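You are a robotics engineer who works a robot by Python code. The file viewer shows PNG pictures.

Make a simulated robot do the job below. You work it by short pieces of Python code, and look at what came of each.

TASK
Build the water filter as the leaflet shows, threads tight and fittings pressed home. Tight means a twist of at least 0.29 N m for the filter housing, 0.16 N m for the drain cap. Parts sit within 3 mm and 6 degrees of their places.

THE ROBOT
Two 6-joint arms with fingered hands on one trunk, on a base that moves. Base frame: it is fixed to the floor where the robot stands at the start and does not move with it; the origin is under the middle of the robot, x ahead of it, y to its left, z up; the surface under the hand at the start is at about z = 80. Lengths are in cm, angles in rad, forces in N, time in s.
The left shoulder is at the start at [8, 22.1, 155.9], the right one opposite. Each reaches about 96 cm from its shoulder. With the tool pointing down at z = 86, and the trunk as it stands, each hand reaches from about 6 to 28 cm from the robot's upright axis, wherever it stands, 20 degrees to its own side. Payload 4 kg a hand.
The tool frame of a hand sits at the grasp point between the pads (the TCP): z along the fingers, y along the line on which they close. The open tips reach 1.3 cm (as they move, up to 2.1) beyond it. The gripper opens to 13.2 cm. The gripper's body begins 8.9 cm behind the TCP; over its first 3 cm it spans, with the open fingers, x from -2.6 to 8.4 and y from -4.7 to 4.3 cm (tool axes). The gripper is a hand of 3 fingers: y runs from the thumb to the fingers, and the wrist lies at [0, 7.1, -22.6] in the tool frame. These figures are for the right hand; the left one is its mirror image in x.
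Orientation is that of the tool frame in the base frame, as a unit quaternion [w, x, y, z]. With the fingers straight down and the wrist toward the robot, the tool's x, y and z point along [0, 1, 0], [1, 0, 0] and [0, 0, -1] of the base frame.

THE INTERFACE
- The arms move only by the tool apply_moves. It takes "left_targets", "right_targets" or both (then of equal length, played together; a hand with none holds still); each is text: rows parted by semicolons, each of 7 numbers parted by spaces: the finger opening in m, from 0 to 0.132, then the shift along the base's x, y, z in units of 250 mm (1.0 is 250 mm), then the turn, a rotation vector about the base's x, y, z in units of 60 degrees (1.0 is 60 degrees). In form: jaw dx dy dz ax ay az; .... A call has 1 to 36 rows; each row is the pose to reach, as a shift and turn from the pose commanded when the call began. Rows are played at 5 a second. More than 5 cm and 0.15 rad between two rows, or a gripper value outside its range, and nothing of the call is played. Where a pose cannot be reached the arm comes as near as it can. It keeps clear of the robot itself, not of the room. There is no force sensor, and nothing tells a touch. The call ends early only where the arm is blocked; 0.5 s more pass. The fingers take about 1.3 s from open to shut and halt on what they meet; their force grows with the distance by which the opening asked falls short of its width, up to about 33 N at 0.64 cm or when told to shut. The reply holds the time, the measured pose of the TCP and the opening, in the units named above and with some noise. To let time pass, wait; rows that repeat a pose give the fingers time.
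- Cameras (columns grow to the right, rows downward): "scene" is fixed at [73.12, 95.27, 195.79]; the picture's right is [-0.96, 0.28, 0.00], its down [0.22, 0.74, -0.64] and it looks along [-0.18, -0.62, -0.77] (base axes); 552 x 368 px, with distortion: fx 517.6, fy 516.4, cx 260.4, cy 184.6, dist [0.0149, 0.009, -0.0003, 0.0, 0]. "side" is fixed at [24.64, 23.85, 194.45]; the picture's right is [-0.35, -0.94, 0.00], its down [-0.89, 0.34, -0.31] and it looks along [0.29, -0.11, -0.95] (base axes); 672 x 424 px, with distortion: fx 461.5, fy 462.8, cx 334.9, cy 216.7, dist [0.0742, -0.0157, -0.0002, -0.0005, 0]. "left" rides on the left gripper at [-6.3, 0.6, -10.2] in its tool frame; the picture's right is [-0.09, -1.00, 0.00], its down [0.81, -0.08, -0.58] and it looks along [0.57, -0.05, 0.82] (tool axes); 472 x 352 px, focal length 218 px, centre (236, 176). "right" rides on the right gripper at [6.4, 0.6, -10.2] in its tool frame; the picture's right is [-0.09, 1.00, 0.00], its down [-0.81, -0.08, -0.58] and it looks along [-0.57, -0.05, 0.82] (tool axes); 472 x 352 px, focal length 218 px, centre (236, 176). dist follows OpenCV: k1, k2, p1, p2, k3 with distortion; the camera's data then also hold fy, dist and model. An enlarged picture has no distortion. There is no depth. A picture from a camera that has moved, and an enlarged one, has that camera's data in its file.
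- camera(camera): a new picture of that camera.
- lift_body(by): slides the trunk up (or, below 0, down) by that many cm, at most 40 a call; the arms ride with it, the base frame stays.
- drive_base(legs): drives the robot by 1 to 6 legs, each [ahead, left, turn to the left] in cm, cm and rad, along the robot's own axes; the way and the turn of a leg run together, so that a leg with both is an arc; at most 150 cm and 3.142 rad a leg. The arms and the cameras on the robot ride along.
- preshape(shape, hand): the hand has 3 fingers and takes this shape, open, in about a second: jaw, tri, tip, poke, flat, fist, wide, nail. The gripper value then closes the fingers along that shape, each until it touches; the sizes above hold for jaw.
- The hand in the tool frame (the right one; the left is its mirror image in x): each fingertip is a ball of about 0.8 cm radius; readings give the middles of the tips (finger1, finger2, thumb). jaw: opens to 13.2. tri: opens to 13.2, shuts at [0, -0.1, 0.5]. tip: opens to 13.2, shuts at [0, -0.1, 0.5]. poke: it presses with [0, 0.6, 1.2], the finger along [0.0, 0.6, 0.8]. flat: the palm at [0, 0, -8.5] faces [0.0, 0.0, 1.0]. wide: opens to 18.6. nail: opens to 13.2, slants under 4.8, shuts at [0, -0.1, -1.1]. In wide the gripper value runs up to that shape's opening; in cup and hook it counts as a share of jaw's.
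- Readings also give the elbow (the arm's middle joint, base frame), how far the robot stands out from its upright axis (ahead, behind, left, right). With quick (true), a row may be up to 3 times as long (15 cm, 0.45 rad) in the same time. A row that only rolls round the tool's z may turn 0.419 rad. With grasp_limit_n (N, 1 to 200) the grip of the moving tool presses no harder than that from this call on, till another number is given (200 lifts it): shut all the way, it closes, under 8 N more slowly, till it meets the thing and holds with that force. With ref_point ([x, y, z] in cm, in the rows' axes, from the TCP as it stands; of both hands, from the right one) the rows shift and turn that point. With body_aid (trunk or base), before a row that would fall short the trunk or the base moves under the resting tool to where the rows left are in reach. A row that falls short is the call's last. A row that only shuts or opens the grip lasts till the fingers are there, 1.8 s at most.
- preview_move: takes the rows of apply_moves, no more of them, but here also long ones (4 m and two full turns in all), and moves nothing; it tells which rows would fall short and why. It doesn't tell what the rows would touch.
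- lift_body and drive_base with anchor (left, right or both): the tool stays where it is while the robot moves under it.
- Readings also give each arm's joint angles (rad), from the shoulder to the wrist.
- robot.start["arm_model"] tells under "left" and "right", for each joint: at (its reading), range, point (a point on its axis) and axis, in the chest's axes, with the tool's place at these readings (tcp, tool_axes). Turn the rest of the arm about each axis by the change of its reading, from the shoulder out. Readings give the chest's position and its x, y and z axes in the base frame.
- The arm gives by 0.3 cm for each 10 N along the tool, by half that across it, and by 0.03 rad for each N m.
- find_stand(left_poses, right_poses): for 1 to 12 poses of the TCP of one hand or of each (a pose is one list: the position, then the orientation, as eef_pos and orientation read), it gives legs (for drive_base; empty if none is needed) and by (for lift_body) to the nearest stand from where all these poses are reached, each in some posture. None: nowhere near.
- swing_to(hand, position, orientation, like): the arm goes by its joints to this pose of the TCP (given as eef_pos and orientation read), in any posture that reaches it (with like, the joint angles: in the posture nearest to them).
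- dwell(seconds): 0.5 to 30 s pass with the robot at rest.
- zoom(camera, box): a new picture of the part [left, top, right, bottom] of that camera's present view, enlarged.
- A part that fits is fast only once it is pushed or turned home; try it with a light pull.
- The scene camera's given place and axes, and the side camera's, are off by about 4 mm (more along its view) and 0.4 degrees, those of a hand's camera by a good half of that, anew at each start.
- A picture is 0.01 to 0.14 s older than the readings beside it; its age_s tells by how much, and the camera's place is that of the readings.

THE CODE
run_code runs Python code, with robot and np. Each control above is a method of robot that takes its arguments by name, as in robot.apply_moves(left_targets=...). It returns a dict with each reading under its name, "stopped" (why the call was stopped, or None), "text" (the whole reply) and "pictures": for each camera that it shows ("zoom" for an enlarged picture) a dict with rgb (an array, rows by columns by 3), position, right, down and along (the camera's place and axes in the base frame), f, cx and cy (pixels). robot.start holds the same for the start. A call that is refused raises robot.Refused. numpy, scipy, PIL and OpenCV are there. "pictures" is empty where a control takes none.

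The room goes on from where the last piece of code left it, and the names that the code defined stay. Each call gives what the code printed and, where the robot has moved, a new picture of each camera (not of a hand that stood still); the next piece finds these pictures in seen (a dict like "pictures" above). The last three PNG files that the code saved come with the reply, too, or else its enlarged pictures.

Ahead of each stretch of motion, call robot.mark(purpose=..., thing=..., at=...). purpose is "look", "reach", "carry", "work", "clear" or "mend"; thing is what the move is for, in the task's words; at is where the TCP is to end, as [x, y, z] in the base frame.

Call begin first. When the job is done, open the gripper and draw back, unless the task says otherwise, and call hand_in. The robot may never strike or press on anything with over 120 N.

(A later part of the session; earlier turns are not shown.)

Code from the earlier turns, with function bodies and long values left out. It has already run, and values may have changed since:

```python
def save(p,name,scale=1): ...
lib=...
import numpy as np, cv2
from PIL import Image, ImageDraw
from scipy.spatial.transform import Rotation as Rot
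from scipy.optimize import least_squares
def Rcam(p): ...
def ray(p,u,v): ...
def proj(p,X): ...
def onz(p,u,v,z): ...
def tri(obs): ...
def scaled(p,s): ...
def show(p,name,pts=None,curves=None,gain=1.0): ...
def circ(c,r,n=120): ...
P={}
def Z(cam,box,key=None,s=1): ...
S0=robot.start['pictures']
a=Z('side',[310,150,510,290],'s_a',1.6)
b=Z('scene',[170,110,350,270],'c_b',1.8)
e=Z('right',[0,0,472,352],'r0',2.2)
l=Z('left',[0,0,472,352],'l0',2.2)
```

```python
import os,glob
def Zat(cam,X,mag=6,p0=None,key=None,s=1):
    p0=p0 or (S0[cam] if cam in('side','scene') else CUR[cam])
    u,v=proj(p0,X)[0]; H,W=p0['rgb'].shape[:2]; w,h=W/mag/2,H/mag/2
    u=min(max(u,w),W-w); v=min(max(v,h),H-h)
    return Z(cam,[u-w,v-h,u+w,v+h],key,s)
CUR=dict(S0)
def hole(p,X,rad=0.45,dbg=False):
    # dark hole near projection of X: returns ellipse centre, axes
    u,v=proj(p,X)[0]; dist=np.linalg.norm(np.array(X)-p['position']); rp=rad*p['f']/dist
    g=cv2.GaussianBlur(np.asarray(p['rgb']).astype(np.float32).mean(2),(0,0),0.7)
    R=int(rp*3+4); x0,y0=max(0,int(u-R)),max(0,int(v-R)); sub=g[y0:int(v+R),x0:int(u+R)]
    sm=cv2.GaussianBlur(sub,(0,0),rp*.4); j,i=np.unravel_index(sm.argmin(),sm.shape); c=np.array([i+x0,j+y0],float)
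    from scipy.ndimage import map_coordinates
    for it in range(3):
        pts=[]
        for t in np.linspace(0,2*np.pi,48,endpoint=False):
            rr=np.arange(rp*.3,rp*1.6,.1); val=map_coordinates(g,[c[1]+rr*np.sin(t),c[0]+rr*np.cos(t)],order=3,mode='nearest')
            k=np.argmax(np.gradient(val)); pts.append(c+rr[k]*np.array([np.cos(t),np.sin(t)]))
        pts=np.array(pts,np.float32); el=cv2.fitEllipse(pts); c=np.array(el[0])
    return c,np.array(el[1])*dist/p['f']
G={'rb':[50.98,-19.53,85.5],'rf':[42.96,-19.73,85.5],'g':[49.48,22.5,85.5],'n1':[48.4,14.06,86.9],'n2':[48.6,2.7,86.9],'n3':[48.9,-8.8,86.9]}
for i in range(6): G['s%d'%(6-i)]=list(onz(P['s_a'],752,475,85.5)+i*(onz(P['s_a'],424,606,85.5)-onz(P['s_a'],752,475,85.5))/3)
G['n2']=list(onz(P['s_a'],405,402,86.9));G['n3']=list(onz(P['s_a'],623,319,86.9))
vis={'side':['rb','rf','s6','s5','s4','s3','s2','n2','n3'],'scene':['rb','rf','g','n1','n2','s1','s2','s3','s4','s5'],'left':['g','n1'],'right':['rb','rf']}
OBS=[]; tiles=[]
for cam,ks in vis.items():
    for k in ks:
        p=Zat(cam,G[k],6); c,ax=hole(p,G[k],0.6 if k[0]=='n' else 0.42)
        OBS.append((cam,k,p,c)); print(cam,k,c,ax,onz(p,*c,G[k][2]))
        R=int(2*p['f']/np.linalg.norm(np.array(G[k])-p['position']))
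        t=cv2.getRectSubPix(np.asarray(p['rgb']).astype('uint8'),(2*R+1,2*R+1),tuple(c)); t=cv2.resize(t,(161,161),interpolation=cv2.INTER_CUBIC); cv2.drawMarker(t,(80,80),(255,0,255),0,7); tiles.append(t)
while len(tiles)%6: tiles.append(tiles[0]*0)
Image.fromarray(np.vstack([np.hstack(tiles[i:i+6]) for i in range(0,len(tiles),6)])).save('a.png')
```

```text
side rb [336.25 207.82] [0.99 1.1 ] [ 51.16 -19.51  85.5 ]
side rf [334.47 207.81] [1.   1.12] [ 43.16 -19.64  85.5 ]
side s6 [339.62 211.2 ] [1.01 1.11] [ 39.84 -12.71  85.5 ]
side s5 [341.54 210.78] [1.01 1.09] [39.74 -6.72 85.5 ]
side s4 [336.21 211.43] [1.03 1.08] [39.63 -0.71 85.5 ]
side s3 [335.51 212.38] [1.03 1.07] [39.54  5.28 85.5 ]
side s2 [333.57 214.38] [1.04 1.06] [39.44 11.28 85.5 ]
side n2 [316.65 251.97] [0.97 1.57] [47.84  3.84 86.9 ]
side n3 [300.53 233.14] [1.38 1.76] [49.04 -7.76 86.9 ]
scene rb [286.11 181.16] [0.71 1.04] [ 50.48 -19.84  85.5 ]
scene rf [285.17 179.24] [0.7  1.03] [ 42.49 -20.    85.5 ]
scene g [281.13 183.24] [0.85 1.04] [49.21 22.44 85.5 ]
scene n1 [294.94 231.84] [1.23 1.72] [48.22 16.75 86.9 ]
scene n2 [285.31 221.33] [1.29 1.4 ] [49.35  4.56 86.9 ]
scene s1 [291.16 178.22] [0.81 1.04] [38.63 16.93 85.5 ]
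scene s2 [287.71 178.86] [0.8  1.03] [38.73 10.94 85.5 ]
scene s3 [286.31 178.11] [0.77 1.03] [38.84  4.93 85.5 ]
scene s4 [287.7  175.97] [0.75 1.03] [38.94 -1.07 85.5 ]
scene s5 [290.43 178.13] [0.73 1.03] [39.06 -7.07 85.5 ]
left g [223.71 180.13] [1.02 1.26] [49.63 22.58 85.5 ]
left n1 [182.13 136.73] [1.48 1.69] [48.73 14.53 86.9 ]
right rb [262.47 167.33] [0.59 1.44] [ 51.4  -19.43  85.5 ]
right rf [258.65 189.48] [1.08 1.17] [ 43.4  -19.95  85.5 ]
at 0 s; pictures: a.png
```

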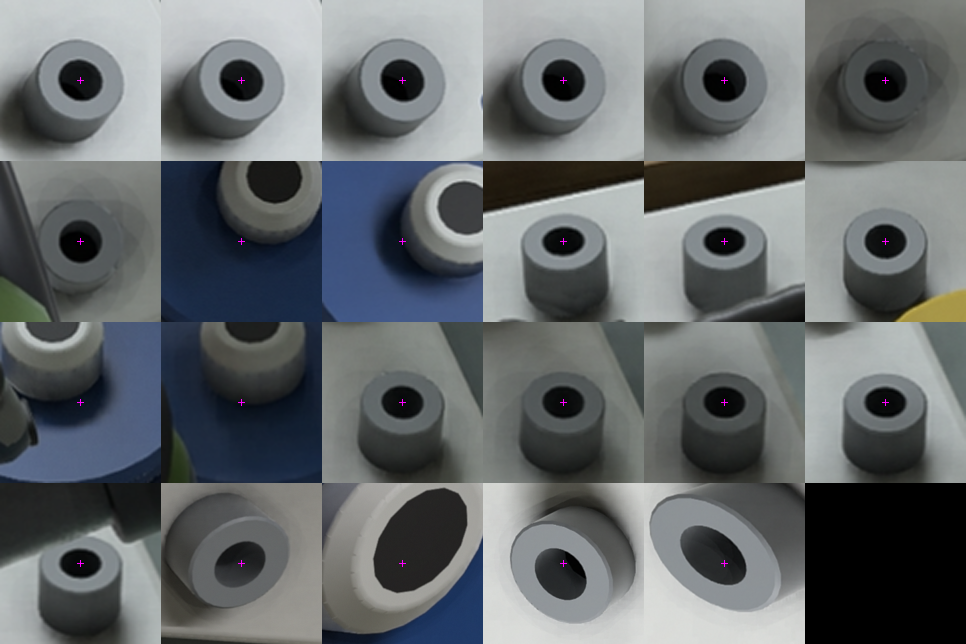

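```python
lib2 = r'''
from scipy.ndimage import map_coordinates
def edges(p,C,search=6,pol=0,chan=None,sig=0.8,closed=True,minG=2.0):
    """edge points near the projected 3D curve C. pol>0: brighter outward, <0 darker outward, 0 any colour change"""
    uv=proj(p,C); t=(np.roll(uv,-1,0)-np.roll(uv,1,0)) if closed else np.gradient(uv,axis=0)
    n=np.c_[t[:,1],-t[:,0]]; n/=np.linalg.norm(n,axis=1)[:,None]
    if closed and np.mean(np.sum(n*(uv-uv.mean(0)),1))<0: n=-n
    im=cv2.GaussianBlur(np.asarray(p['rgb']).astype(np.float32),(0,0),sig)
    if chan is not None: im=(im@np.array(chan,np.float32))[...,None]
    s=np.arange(-search,search+.01,.25); X=uv[:,0,None]+n[:,0,None]*s; Y=uv[:,1,None]+n[:,1,None]*s
    V=np.stack([map_coordinates(im[...,k],[Y,X],order=1,mode='nearest') for k in range(im.shape[2])],-1)
    D=np.gradient(V,axis=1)*4
    g=np.linalg.norm(D,axis=2) if pol==0 else pol*D.mean(2)
    from scipy.ndimage import gaussian_filter1d
    g=gaussian_filter1d(g,2,axis=1); k=g.argmax(1); H,W=im.shape[:2]
    ok=(k>0)&(k<len(s)-1)&(g.max(1)>minG)&(uv[:,0]>2)&(uv[:,0]<W-3)&(uv[:,1]>2)&(uv[:,1]<H-3)
    return (uv+n*s[k][:,None]),ok
def rays(p,uv):
    uv=np.atleast_2d(uv)
    if 'dist' in p: return np.array([ray(p,*q)[1] for q in uv])
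    d=np.c_[(uv[:,0]-p['cx'])/p['f'],(uv[:,1]-p['cy'])/p['f'],np.ones(len(uv))]@Rcam(p).T
    return d/np.linalg.norm(d,axis=1)[:,None]
def onzs(p,uv,z):
    d=rays(p,uv); o=np.array(p['position']); return o+d*((z-o[2])/d[:,2])[:,None]
def fitc(p,c,r,search=(12,6,3),pol=0,chan=None,fixr=False,arc=None,minG=2.0):
    c=np.array(c,float)
    for s in search:
        uv,ok=edges(p,circ(c,r),s,pol,chan,minG=minG)
        if arc is not None:
            t=np.arange(120)*3; ok&=((t-arc[0])%360)<=((arc[1]-arc[0])%360)
        X=onzs(p,uv[ok],c[2])[:,:2]
        f=lambda q:np.linalg.norm(X-q[:2],axis=1)-(r if fixr else q[2])
        o=least_squares(f,[c[0],c[1],r],loss='cauchy',f_scale=0.03); c[:2]=o.x[:2]
        if not fixr: r=o.x[2]
    res=np.abs(f(o.x)); return c,r,float(np.mean(res<0.04)*ok.mean()),uv[ok][res<0.08]
def tile(p,X,half=2.5,curves=(),pts=(),size=240,gain=1.0,label=None):
    c=proj(p,X)[0]; dep=(np.array(X)-p['position'])@Rcam(p)[:,2]; R=half*p['f']/dep; s=size/(2*R)
    M=np.array([[s,0,size/2-s*c[0]],[0,s,size/2-s*c[1]]]); a=np.asarray(p['rgb']).astype(float)
    t=cv2.warpAffine((255*(a/255)**(1/gain)).astype('uint8'),M,(size,size),flags=cv2.INTER_CUBIC)
    for C in curves:
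        for u,v in proj(p,C)*s+M[:,2]:
            if 0<=u<size-.5 and 0<=v<size-.5: t[int(round(v)),int(round(u))]=(0,255,0)
    for Q in pts:
        u,v=proj(p,Q)[0]*s+M[:,2]; cv2.drawMarker(t,(int(round(u)),int(round(v))),(255,0,255),0,7)
    if label: cv2.putText(t,label,(3,14),0,0.45,(255,255,0),1)
    return t
def sheet(ts,name,n=4):
    ts=list(ts); n=min(n,len(ts))
    while len(ts)%n: ts.append(ts[0]*0)
    Image.fromarray(np.vstack([np.hstack(ts[i:i+n]) for i in range(0,len(ts),n)])).save(name)
'''
open('lib2.py','w').write(lib2); exec(lib2)
ts=[];OB=[]
init={('side','n2'):onz(P['s_a'],405,402,86.9),('side','n3'):onz(P['s_a'],623,319,86.9),('scene','n1'):onz(P['c_b'],515,387,86.9),('scene','n2'):onz(P['c_b'],461,253,86.9),('left','n1'):onz(P['l0'],924,37,86.9),
('right','rb'):onz(P['r0'],286,200,85.5),('right','rf'):onz(P['r0'],89,226,85.5)}
for cam,k,p,c in OBS:
    X=init.get((cam,k),onz(p,*c,G[k][2])); hand=cam in('left','right')
    if hand: p=Zat(cam,X,4)
    c,r,q,uv=fitc(p,X,0.66 if k[0]=='n' else .52,search=(8,4,3) if hand else (4,3,2),pol=1)
    OB.append(dict(cam=cam,k=k,p=p,c=c,r=r,uv=uv)); print(cam,k,c,round(r,3),round(q,2)); ts.append(tile(p,c,1.5,[circ(c,r,40)],size=170,label=cam+k))
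sheet(ts,'a.png',6)
```

```text
side rb [ 51.16 -19.51  85.5 ] 0.517 1.0
side rf [ 43.16 -19.64  85.5 ] 0.517 1.0
side s6 [ 39.84 -12.71  85.5 ] 0.517 1.0
side s5 [39.74 -6.72 85.5 ] 0.517 1.0
side s4 [39.63 -0.71 85.5 ] 0.52 1.0
side s3 [39.54  5.28 85.5 ] 0.518 1.0
side s2 [39.44 11.28 85.5 ] 0.517 1.0
side n2 [49.09  2.44 86.9 ] 0.684 1.0
side n3 [49.28 -9.55 86.9 ] 0.682 1.0
scene rb [ 50.48 -19.84  85.5 ] 0.507 1.0
scene rf [ 42.48 -20.    85.5 ] 0.507 1.0
scene g [49.21 22.44 85.5 ] 0.515 1.0
scene n1 [48.16 14.11 86.9 ] 0.684 1.0
scene n2 [48.39  2.12 86.9 ] 0.68 1.0
scene s1 [38.63 16.93 85.5 ] 0.513 1.0
scene s2 [38.73 10.94 85.5 ] 0.515 1.0
scene s3 [38.84  4.93 85.5 ] 0.511 1.0
scene s4 [38.94 -1.07 85.5 ] 0.512 1.0
scene s5 [39.06 -7.07 85.5 ] 0.509 1.0
left g [49.65 22.61 85.5 ] 0.522 1.0
left n1 [48.62 14.22 86.9 ] 0.69 1.0
right rb [ 51.26 -19.64  85.5 ] 0.518 1.0
right rf [ 43.29 -19.8   85.5 ] 0.519 1.0
at 0 s; pictures: a.png
```

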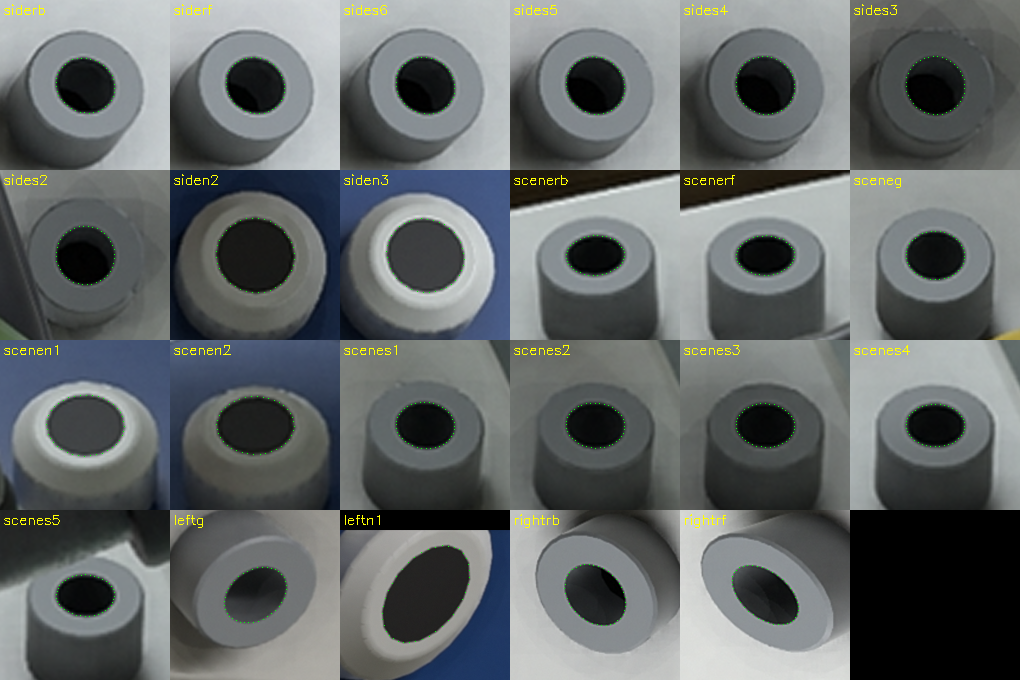

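```python
for i in range(4):
    r=robot.camera(camera='left'); p=r['pictures']['left']; print(p['position'],np.round(p['right'],4).tolist(),np.round(p['along'],4).tolist(),[k for k in r.keys()])
for o in OB:
    if o['cam'] in('left','right'): print(o['cam'],o['p']['position'],np.round(o['p']['along'],4).tolist())
a=Z('side',[140,130,340,380],'s_c',1.6); b=Z('scene',[120,220,380,368],'c_c',1.8); l=P['l0']; sa=P['s_a']; cb=P['c_b']
for k,o in dict(cg=[(a,534,141),(b,269,215)],cw=[(a,577,249),(b,441,164),(l,488,503)],ck=[(a,589,371),(b,611,155)],
  p1=[(a,624,486),(b,731,213)],p2=[(a,532,521),(b,778,323)],p3=[(a,451,576),(b,853,425)],
  h1=[(a,379,63),(b,133,337)],h2=[(a,405,181),(b,344,295)],h3=[(a,420,370),(b,626,270)],
  tabcorner=[(a,450,648),(b,943,463)],).items():
    print(k,*tri(o))
```

```text
[ 60.6   15.63 104.58] [-0.9957, -0.0931, -0.0] [-0.0535, 0.5727, -0.818] ['stopped', 'text', 'taken', 'pictures']
[ 60.6   15.63 104.58] [-0.9957, -0.0931, -0.0] [-0.0535, 0.5727, -0.818] ['stopped', 'text', 'taken', 'pictures']
[ 60.6   15.63 104.58] [-0.9957, -0.0931, -0.0] [-0.0535, 0.5727, -0.818] ['stopped', 'text', 'taken', 'pictures']
[ 60.6   15.63 104.58] [-0.9957, -0.0931, -0.0] [-0.0535, 0.5727, -0.818] ['stopped', 'text', 'taken', 'pictures']
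left [ 60.6   15.63 104.58] [-0.0535, 0.5727, -0.818]
left [ 60.6   15.63 104.58] [-0.0535, 0.5727, -0.818]
right [ 60.54 -15.78 104.41] [-0.0551, -0.5722, -0.8183]
right [ 60.54 -15.78 104.41] [-0.0551, -0.5722, -0.8183]
cg [71.02 30.35 93.24] [0.18 0.18]
cw [60.39 29.59 92.66] [0.38 0.41 0.27]
ck [50.04 32.11 93.31] [0.21 0.21]
p1 [41.74 33.06 84.18] [0.12 0.12]
p2 [41.67 41.4  84.14] [0.16 0.16]
p3 [39.75 49.15 84.12] [0.14 0.14]
h1 [79.57 39.85 99.42] [0. 0.]
h2 [68.28 40.63 99.84] [0.23 0.23]
h3 [53.02 43.59 99.93] [0.18 0.18]
tabcorner [34.43 51.66 80.8 ] [0.19 0.19]
at 0 s; pictures: 054_zoom.png, 055_zoom.png
```

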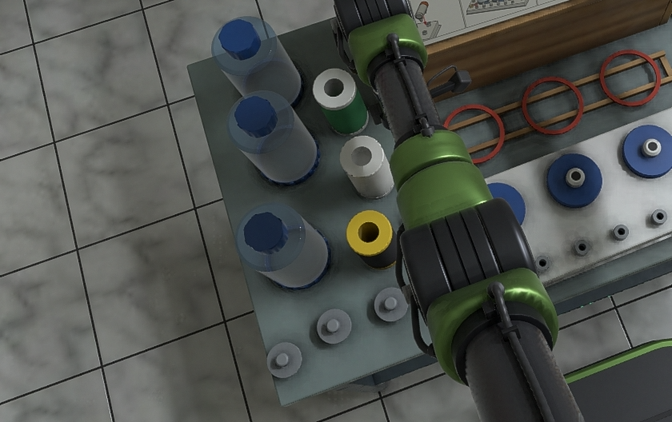

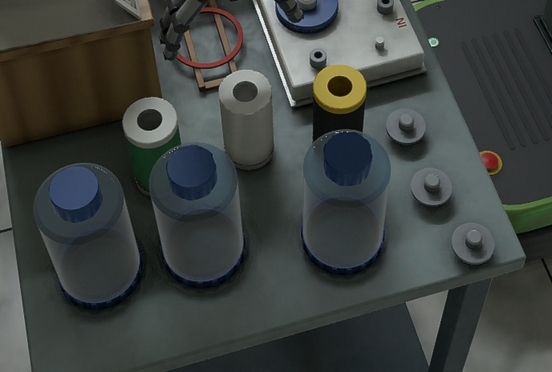

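```python
ts=[]
todo=[('side','cg',onz(P['s_c'],534,141,92.5),1.2),('side','cw',onz(P['s_c'],577,249,92.5),1.2),('side','ck',onz(P['s_c'],589,371,92.5),1.2),
('scene','cg',onz(P['c_c'],269,215,92.5),1.2),('scene','cw',onz(P['c_c'],441,164,92.5),1.2),('scene','ck',onz(P['c_c'],611,155,92.5),1.2),('left','cw',onz(P['l0'],488,503,92.5),1.2),
('side','p1',onz(P['s_c'],625,487,82),2.2),('side','p2',onz(P['s_c'],535,522,82),2.2),('side','p3',onz(P['s_c'],455,576,82),2.2),
('scene','p1',onz(P['c_c'],730,227,82),2.2),('scene','p2',onz(P['c_c'],776,336,82),2.2),('scene','p3',onz(P['c_c'],851,437,82),2.2),
('side','h1',onz(P['s_c'],379,63,99.2),2.2),('side','h2',onz(P['s_c'],405,181,99.2),2.2),('side','h3',onz(P['s_c'],420,370,99.2),2.2),
('scene','h1',onz(P['c_c'],133,337,99.2),2.2),('scene','h2',onz(P['c_c'],344,295,99.2),2.2),('scene','h3',onz(P['c_c'],626,270,99.2),2.2)]
OB2=[]
for cam,k,X,r in todo:
    p=Zat(cam,X,6 if cam!='left' else 3); c,r,q,uv=fitc(p,X,r,search=(6,4,2),minG=1)
    OB2.append(dict(cam=cam,k=k,p=p,c=c,r=r,uv=uv)); print(cam,k,c,round(r,3),round(q,2)); ts.append(tile(p,c,3.5,[circ(c,r,40)],size=240,label=cam+k,gain=1.5))
sheet(ts,'a.png',5)
```

```text
side cg [71.6  30.27 92.5 ] 1.389 1.0
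side cw [60.66 29.71 92.5 ] 1.396 0.95
side ck [50.34 32.02 92.5 ] 1.388 1.0
scene cg [70.86 30.09 92.5 ] 1.383 1.0
scene cw [59.95 29.48 92.5 ] 1.386 1.0
scene ck [49.64 31.78 92.5 ] 1.383 1.0
left cw [60.49 29.47 92.5 ] 1.3 0.56
side p1 [42.01 33.04 82.  ] 2.386 0.84
side p2 [41.96 41.46 82.  ] 2.391 0.95
side p3 [40.01 49.27 82.  ] 2.389 0.89
scene p1 [41.39 32.85 82.  ] 2.366 1.0
scene p2 [41.33 41.26 82.  ] 2.369 1.0
scene p3 [39.38 49.05 82.  ] 2.373 0.99
side h1 [80.02 39.81 99.2 ] 2.317 0.23
side h2 [68.72 40.62 99.2 ] 2.344 0.7
side h3 [53.32 43.57 99.2 ] 2.342 0.63
scene h1 [79.61 39.79 99.2 ] 2.333 0.98
scene h2 [68.13 40.65 99.2 ] 2.334 0.79
scene h3 [52.77 43.57 99.2 ] 2.332 0.69
at 0 s; pictures: a.png
```

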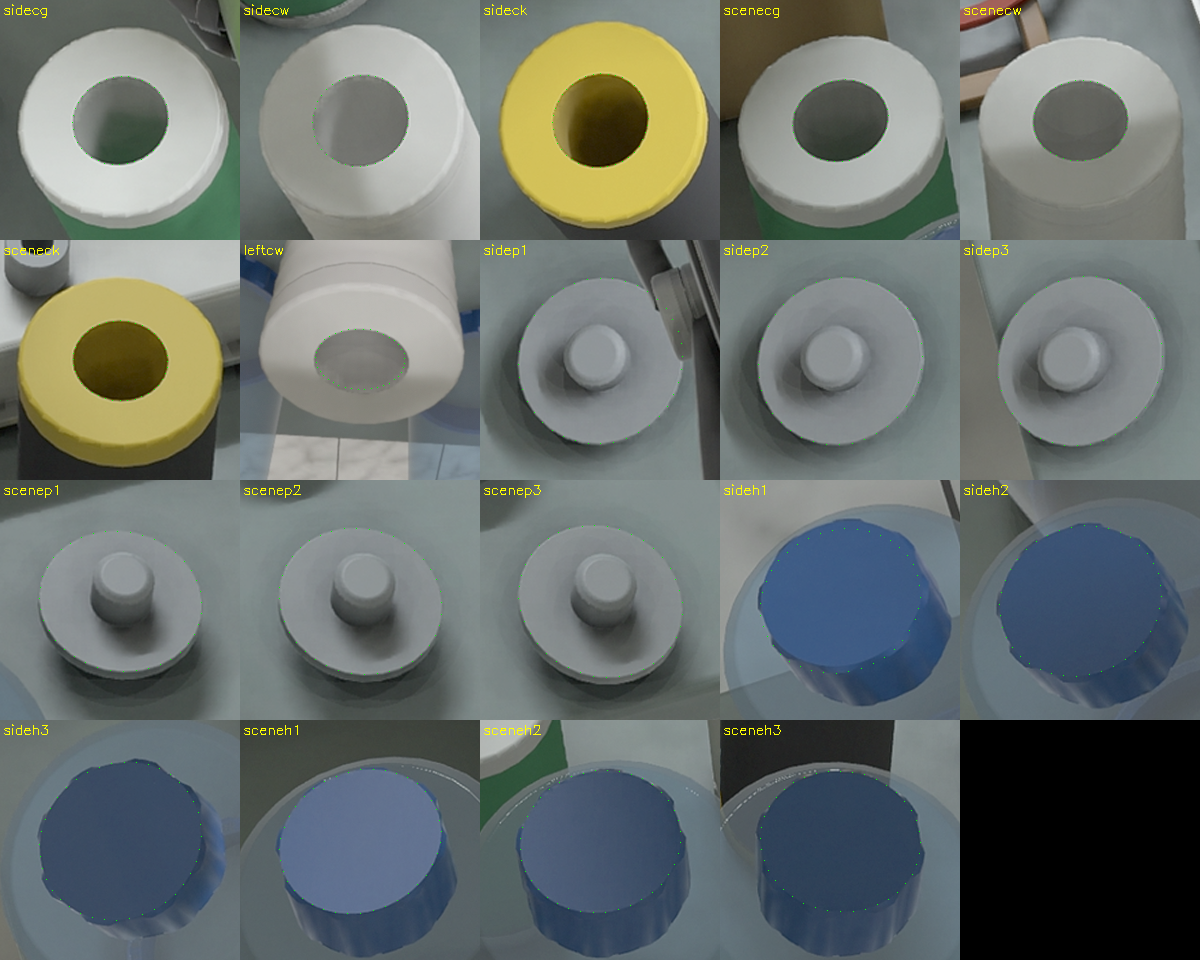

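```python
lib3 = r'''
def corr(p,cam,C,extra=None):
    """picture with the camera's calibration applied (offset and turn in the camera's own axes)"""
    q=dict(p); R=Rcam(p); d=np.array(C[cam],float)
    if extra is not None: d=d+extra
    q['position']=np.array(p['position'])+R@d[:3]; R2=R@Rot.from_rotvec(d[3:]).as_matrix()
    q['right'],q['down'],q['along']=R2[:,0],R2[:,1],R2[:,2]; return q
def bundle(BO,X0,zgroups,verbose=True):
    cams=['side','scene','left','right']; ks=sorted({o['k'] for o in BO}); shots=sorted({o['shot'] for o in BO if o['cam'] in('left','right')})
    def unpack(x):
        C={c:x[6*i:6*i+6] for i,c in enumerate(cams)}; n=24
        E={s:x[n+6*i:n+6*i+6] for i,s in enumerate(shots)}; n+=6*len(shots)
        X={k:x[n+3*i:n+3*i+3] for i,k in enumerate(ks)}; return C,E,X
    for o in BO:
        o['R']=Rcam(o['p']); o['n']=(np.array(o['uv'])-[o['p']['cx'],o['p']['cy']])/o['p']['f']
    def obsres(C,E,X):
        out=[]; cache={}
        for o in BO:
            key=(o['cam'],o['shot'])
            if key not in cache:
                d=C[o['cam']]+(E[o['shot']] if o['cam'] in('left','right') else 0)
                cache[key]=(o['p']['position']+o['R']@d[:3],o['R']@Rot.from_rotvec(d[3:]).as_matrix())
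            t,R=cache[key]; c=(X[o['k']]-t)@R; out.append((c[:2]/c[2]-o['n'])*c[2])
        return np.array(out)
    sg=np.array([o.get('sig',0.015) for o in BO])[:,None]
    def f(x):
        C,E,X=unpack(x); r=[(obsres(C,E,X)/sg).ravel()]
        for c in cams:
            s=np.array([.25,.25,.45,.004,.004,.004]) if c in('side','scene') else np.array([.15,.15,.25,.0025,.0025,.0025]); r.append(C[c]/s)
        for s in shots: r.append(E[s]/np.array([.06,.06,.06,.002,.002,.002]))
        for g in zgroups:
            z=np.array([X[k][2] for k in g if k in X]); r.append((z-z.mean())/0.01)
        r.append(np.concatenate([(X[k]-X0[k])/5 for k in ks]))
        return np.concatenate(r)
    x0=np.concatenate([np.zeros(24+6*len(shots))]+[np.array(X0[k],float) for k in ks])
    o=least_squares(f,x0,x_scale='jac',loss='soft_l1',f_scale=3); C,E,X=unpack(o.x)
    if verbose:
        res=obsres(C,E,X); print('rms',np.sqrt((res**2).mean()),'worst',[(BO[i]['cam'],BO[i]['k'],BO[i]['shot'],round(float(np.linalg.norm(res[i])),3)) for i in np.argsort(-np.linalg.norm(res,axis=1))[:4]])
        cov=np.linalg.inv(o.jac.T@o.jac); sd=np.sqrt(np.diag(cov)); _,_,SX=unpack(sd)
        for c in cams: print(c,C[c][:3],np.degrees(C[c][3:]))
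        print('sd of first point',ks[0],SX[ks[0]])
    return C,E,X
'''
open('lib3.py','w').write(lib3); exec(lib3)
BO=[];X0={}
for o in OB+OB2:
    if (o['cam'],o['k']) in [('left','cw'),('side','h1')]: continue
    BO.append(dict(cam=o['cam'],k=o['k'],p={k:v for k,v in o['p'].items() if k!='rgb'},uv=proj(o['p'],o['c'])[0],shot=o['cam']+'0',sig=0.05 if o['k'][0]=='h' else 0.03 if o['k'][0]=='p' else 0.012)); X0[o['k']]=o['c']
o=[o for o in OB2 if o['cam']=='left'][0]; c,r,q,uv=fitc(o['p'],o['c'],1.39,search=(12,8,4),pol=1,minG=.5); print(c,r,q)
if q>.7: BO.append(dict(cam='left',k='cw',p={k:v for k,v in o['p'].items() if k!='rgb'},uv=proj(o['p'],c)[0],shot='left0',sig=.02))
ZG=[['s1','s2','s3','s4','s5','s6','g','rb','rf'],['n1','n2','n3'],['cg','cw','ck'],['p1','p2','p3'],['h1','h2','h3']]
CAL,E,X=bundle(BO,X0,ZG)
for k in X: print(k,X[k])
```

```text
[60.45 29.58 92.5 ] 1.3915119993257261 0.9333333333333333
rms 0.002596217724915473 worst [('scene', 'h3', 'scene0', 0.007), ('side', 'h3', 'side0', 0.007), ('side', 'cw', 'side0', 0.007), ('scene', 'n2', 'scene0', 0.006)]
side [0.07 0.06 0.16] [ 0.    0.04 -0.22]
scene [-0.18 -0.04 -0.19] [-0.11 -0.14 -0.03]
left [-0.02  0.    0.09] [ 0.02 -0.04 -0.03]
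right [-0.07  0.01 -0.07] [-0.   -0.03  0.01]
sd of first point cg [0.12 0.14 0.16]
cg [71.4  30.19 92.46]
ck [50.18 31.86 92.46]
cw [60.49 29.58 92.46]
g [49.8  22.61 85.56]
h1 [80.16 39.71 98.85]
h2 [68.63 40.57 98.85]
h3 [53.2  43.48 98.85]
n1 [48.76 14.28 86.96]
n2 [49.02  2.32 86.96]
n3 [49.26 -9.66 86.96]
p1 [41.89 32.85 81.76]
p2 [41.8  41.27 81.76]
p3 [39.83 49.07 81.76]
rb [ 51.17 -19.6   85.56]
rf [ 43.18 -19.76  85.56]
s1 [39.24 17.09 85.56]
s2 [39.36 11.11 85.56]
s3 [39.48  5.12 85.56]
s4 [39.6  -0.86 85.56]
s5 [39.73 -6.86 85.56]
s6 [ 39.85 -12.84  85.56]
at 0 s; pictures: none, as the robot has not moved
```

```python
def ZC(cam,X,mag=6,s=1):
    return corr(Zat(cam,X,mag,s=s),cam,CAL)
def fitm(ps,c,r,search=(10,5,3),pol=0,chan=None,fix=(),minG=2.0,arcs=None):
    q=np.array([*c,r],float); free=[i for i in range(4) if 'xyzr'[i] not in fix]
    for s in search:
        E=[]
        for i,p in enumerate(ps):
            uv,ok=edges(p,circ(q[:3],q[3]),s,pol,chan,minG=minG)
            if arcs and arcs[i] is not None:
                t=np.arange(120)*3; ok&=((t-arcs[i][0])%360)<=((arcs[i][1]-arcs[i][0])%360)
            E.append(uv[ok])
        def f(v):
            w=q.copy(); w[free]=v
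            return np.concatenate([np.linalg.norm(onzs(p,uv,w[2])[:,:2]-w[:2],axis=1)-w[3] for p,uv in zip(ps,E) if len(uv)])
        o=least_squares(f,q[free],loss='cauchy',f_scale=.03); q[free]=o.x
    return q,round(float(np.sum(np.abs(o.fun)<.04)/120/len(ps)),2)
ts=[]
sa=corr(P['s_a'],'side',CAL)
R0={'r1':onz(sa,115,284,81.8),'r2':onz(sa,341,204,81.8),'r3':onz(sa,561,125,81.8)}
for k,cams in [('r1',['side','scene','left']),('r3',['side','right']),('r2',['side'])]:
    ps=[ZC(c,R0[k],6 if c in('side','scene') else 1.01) if c in('side','scene') else corr(scaled(Z(c,[118,0,354,176]),1),c,CAL) for c in cams]
    qo,s1=fitm(ps,R0[k],4.65,pol=-1,chan=[1,-1,0],fix=('z',) if k=='r2' else ()); qi,s2=fitm(ps,qo[:3],4.0,pol=1,chan=[1,-1,0],fix=('z',) if k=='r2' else ())
    print(k,qo,s1,qi,s2)
    for p in ps: ts.append(tile(p,qo[:3],6,[circ(qo[:3],qo[3]),circ(qi[:3],qi[3])],size=380,gain=1.4))
sheet(ts,'a.png',3)
ts=[]
for k,cams in [('n1',['scene','left']),('n2',['side','scene']),('n3',['side'])]:
    c0=X[k]-[0,0,1.8]; ps=[ZC(c,c0,6 if c in('side','scene') else 2) for c in cams]
    for p in ps: ts.append(tile(p,c0,5.5,[circ([*c0[:2],85.0],4.0),circ([*c0[:2],84.0],4.0)],size=380,gain=1.5))
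sheet(ts,'b.png',3)
```

```text
r1 [61.87 13.27 81.51  4.73] 0.54 [61.86 13.27 81.54  4.06] 0.56
r3 [ 62.   -12.68  81.49   4.74] 0.66 [ 62.   -12.68  81.54   4.07] 0.61
r2 [61.82  0.36 81.8   4.73] 0.99 [61.83  0.36 81.8   4.05] 0.83
at 0 s; pictures: a.png, b.png
```

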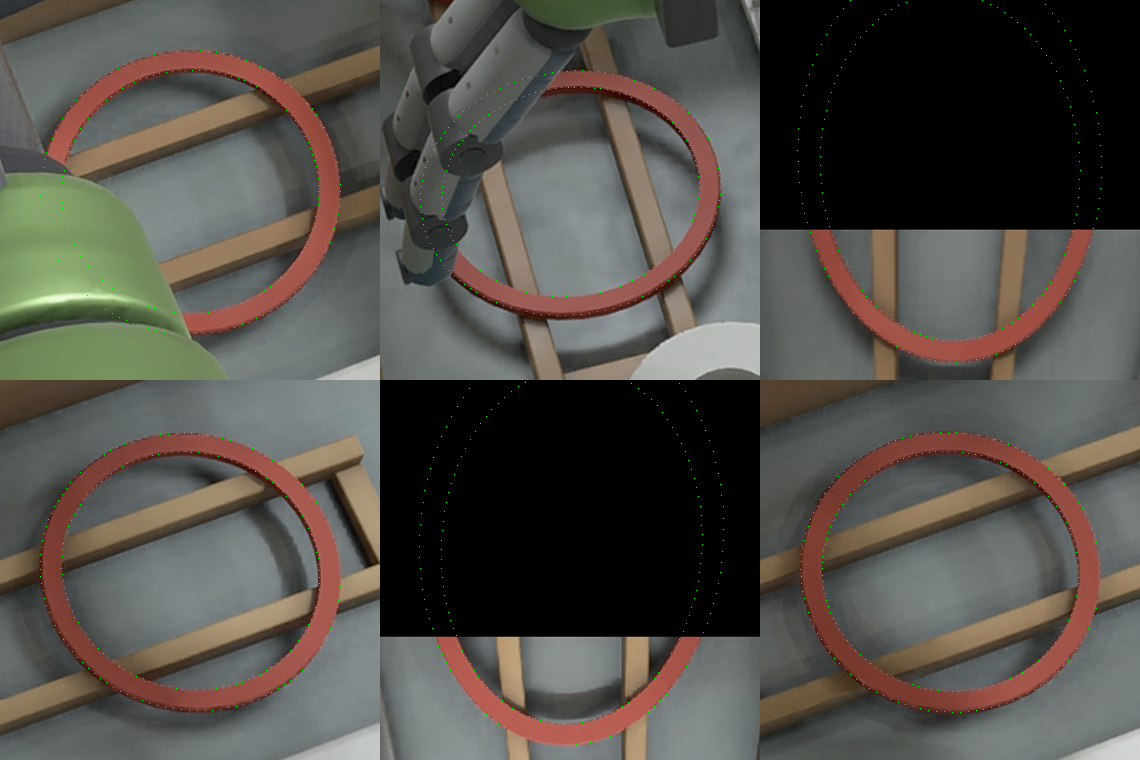

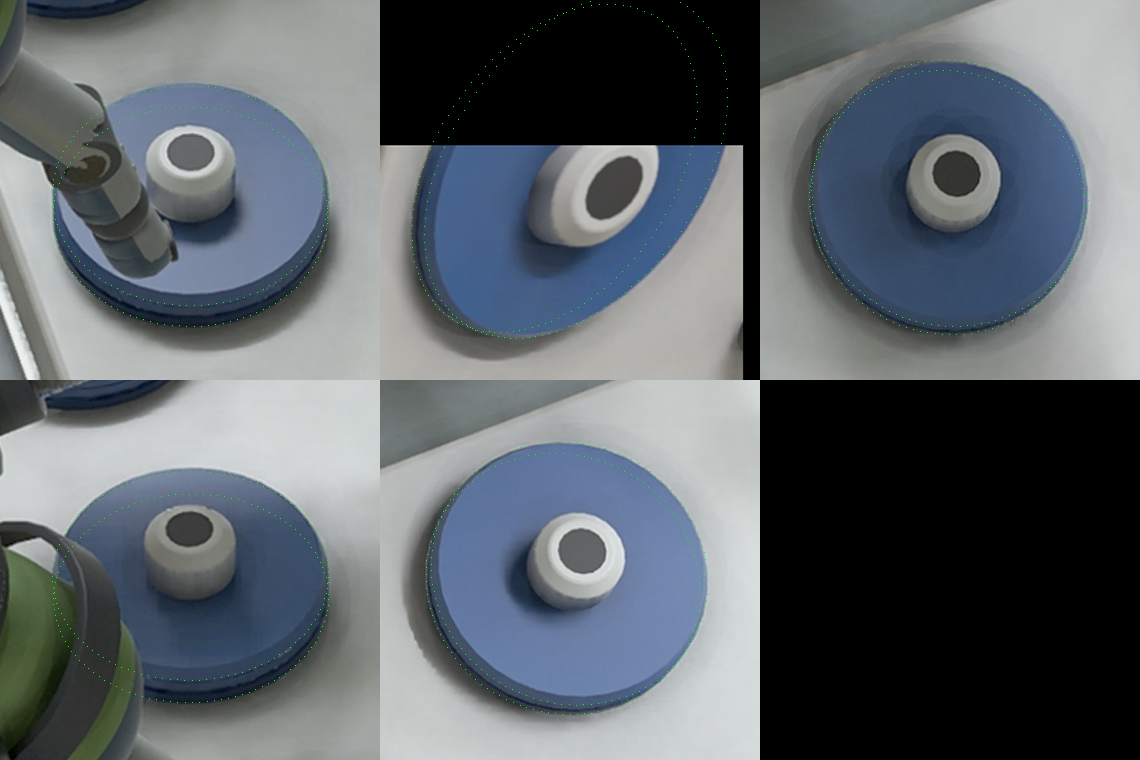

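```python
ps=[ZC('scene',X['n1']-[0,0,2]),ZC('left',X['n1']-[0,0,2],2)]
print('seat top',fitm(ps,[*X['n1'][:2],85.2],3.7,search=(4,3,2),minG=1))
ps=[ZC('scene',X['n2']-[0,0,2]),ZC('side',X['n2']-[0,0,2])]
print('seat top',fitm(ps,[*X['n2'][:2],85.2],3.7,search=(4,3,2),minG=1))
r0=corr(P['r0'],'right',CAL); l0=corr(P['l0'],'left',CAL); cb=corr(P['c_b'],'scene',CAL); cc=corr(P['c_c'],'scene',CAL); ca=corr(P['c_a'],'scene',CAL); sc=corr(P['s_c'],'side',CAL)
sb=corr(Z('side',[440,90,600,250],'s_b',1.6),'side',CAL)
for k,o in dict(plate_rb=[(sa,800,166),(r0,404,259),(ca,449,620)],plate_rf=[(sa,946,455),(r0,57,299),(ca,795,549)],plate_lb=[(cb,487,570),(l0,647,312)],plate_lf=[(cb,745,503),(l0,991,332)],
  box_bl=[(l0,328,180),(cc,290,178)],box_br=[(r0,712,197),(sb,189,222)],board_b=[(sb,318,298),(r0,550,316),(ca,302,617)],board_f=[(sb,472,612),(r0,148,342),(ca,744,534)],
  rail=[(l0,540,176),(cb,378,560)],tab=[(sc,450,648),(cc,943,463)]).items(): print(k,*tri(o))
Z('side',[400,0,600,170],'t1',1.6); Z('scene',[60,10,260,290],'t2',2); Z('scene',[80,160,240,290],'t3',2)
for k,n in zip(['t1','t2','t3'],'abc'): show(P[k],n+'.png',gain=1.3)
```

```text
seat top (array([48.78, 14.3 , 85.36,  3.83]), 0.67)
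seat top (array([49.02,  2.34, 85.37,  3.83]), 0.8)
plate_rb [ 54.6  -22.79  83.98] [0.06 0.08 0.05]
plate_rf [ 37.67 -23.23  83.62] [0.09 0.08 0.13]
plate_lb [53.79 25.14 83.99] [0.05 0.05]
plate_lf [36.8  24.73 83.8 ] [0.07 0.07]
box_bl [69.01 21.06 81.71] [0.3 0.3]
box_br [ 69.   -22.21  80.68] [0.04 0.04]
board_b [ 60.93 -27.04  82.05] [0.03 0.   0.03]
board_f [ 39.26 -26.71  82.07] [0.09 0.11 0.1 ]
rail [59.46 20.33 80.53] [0.2 0.2]
tab [34.46 51.51 79.83] [0. 0.]
at 0 s; pictures: a.png, b.png, c.png
```

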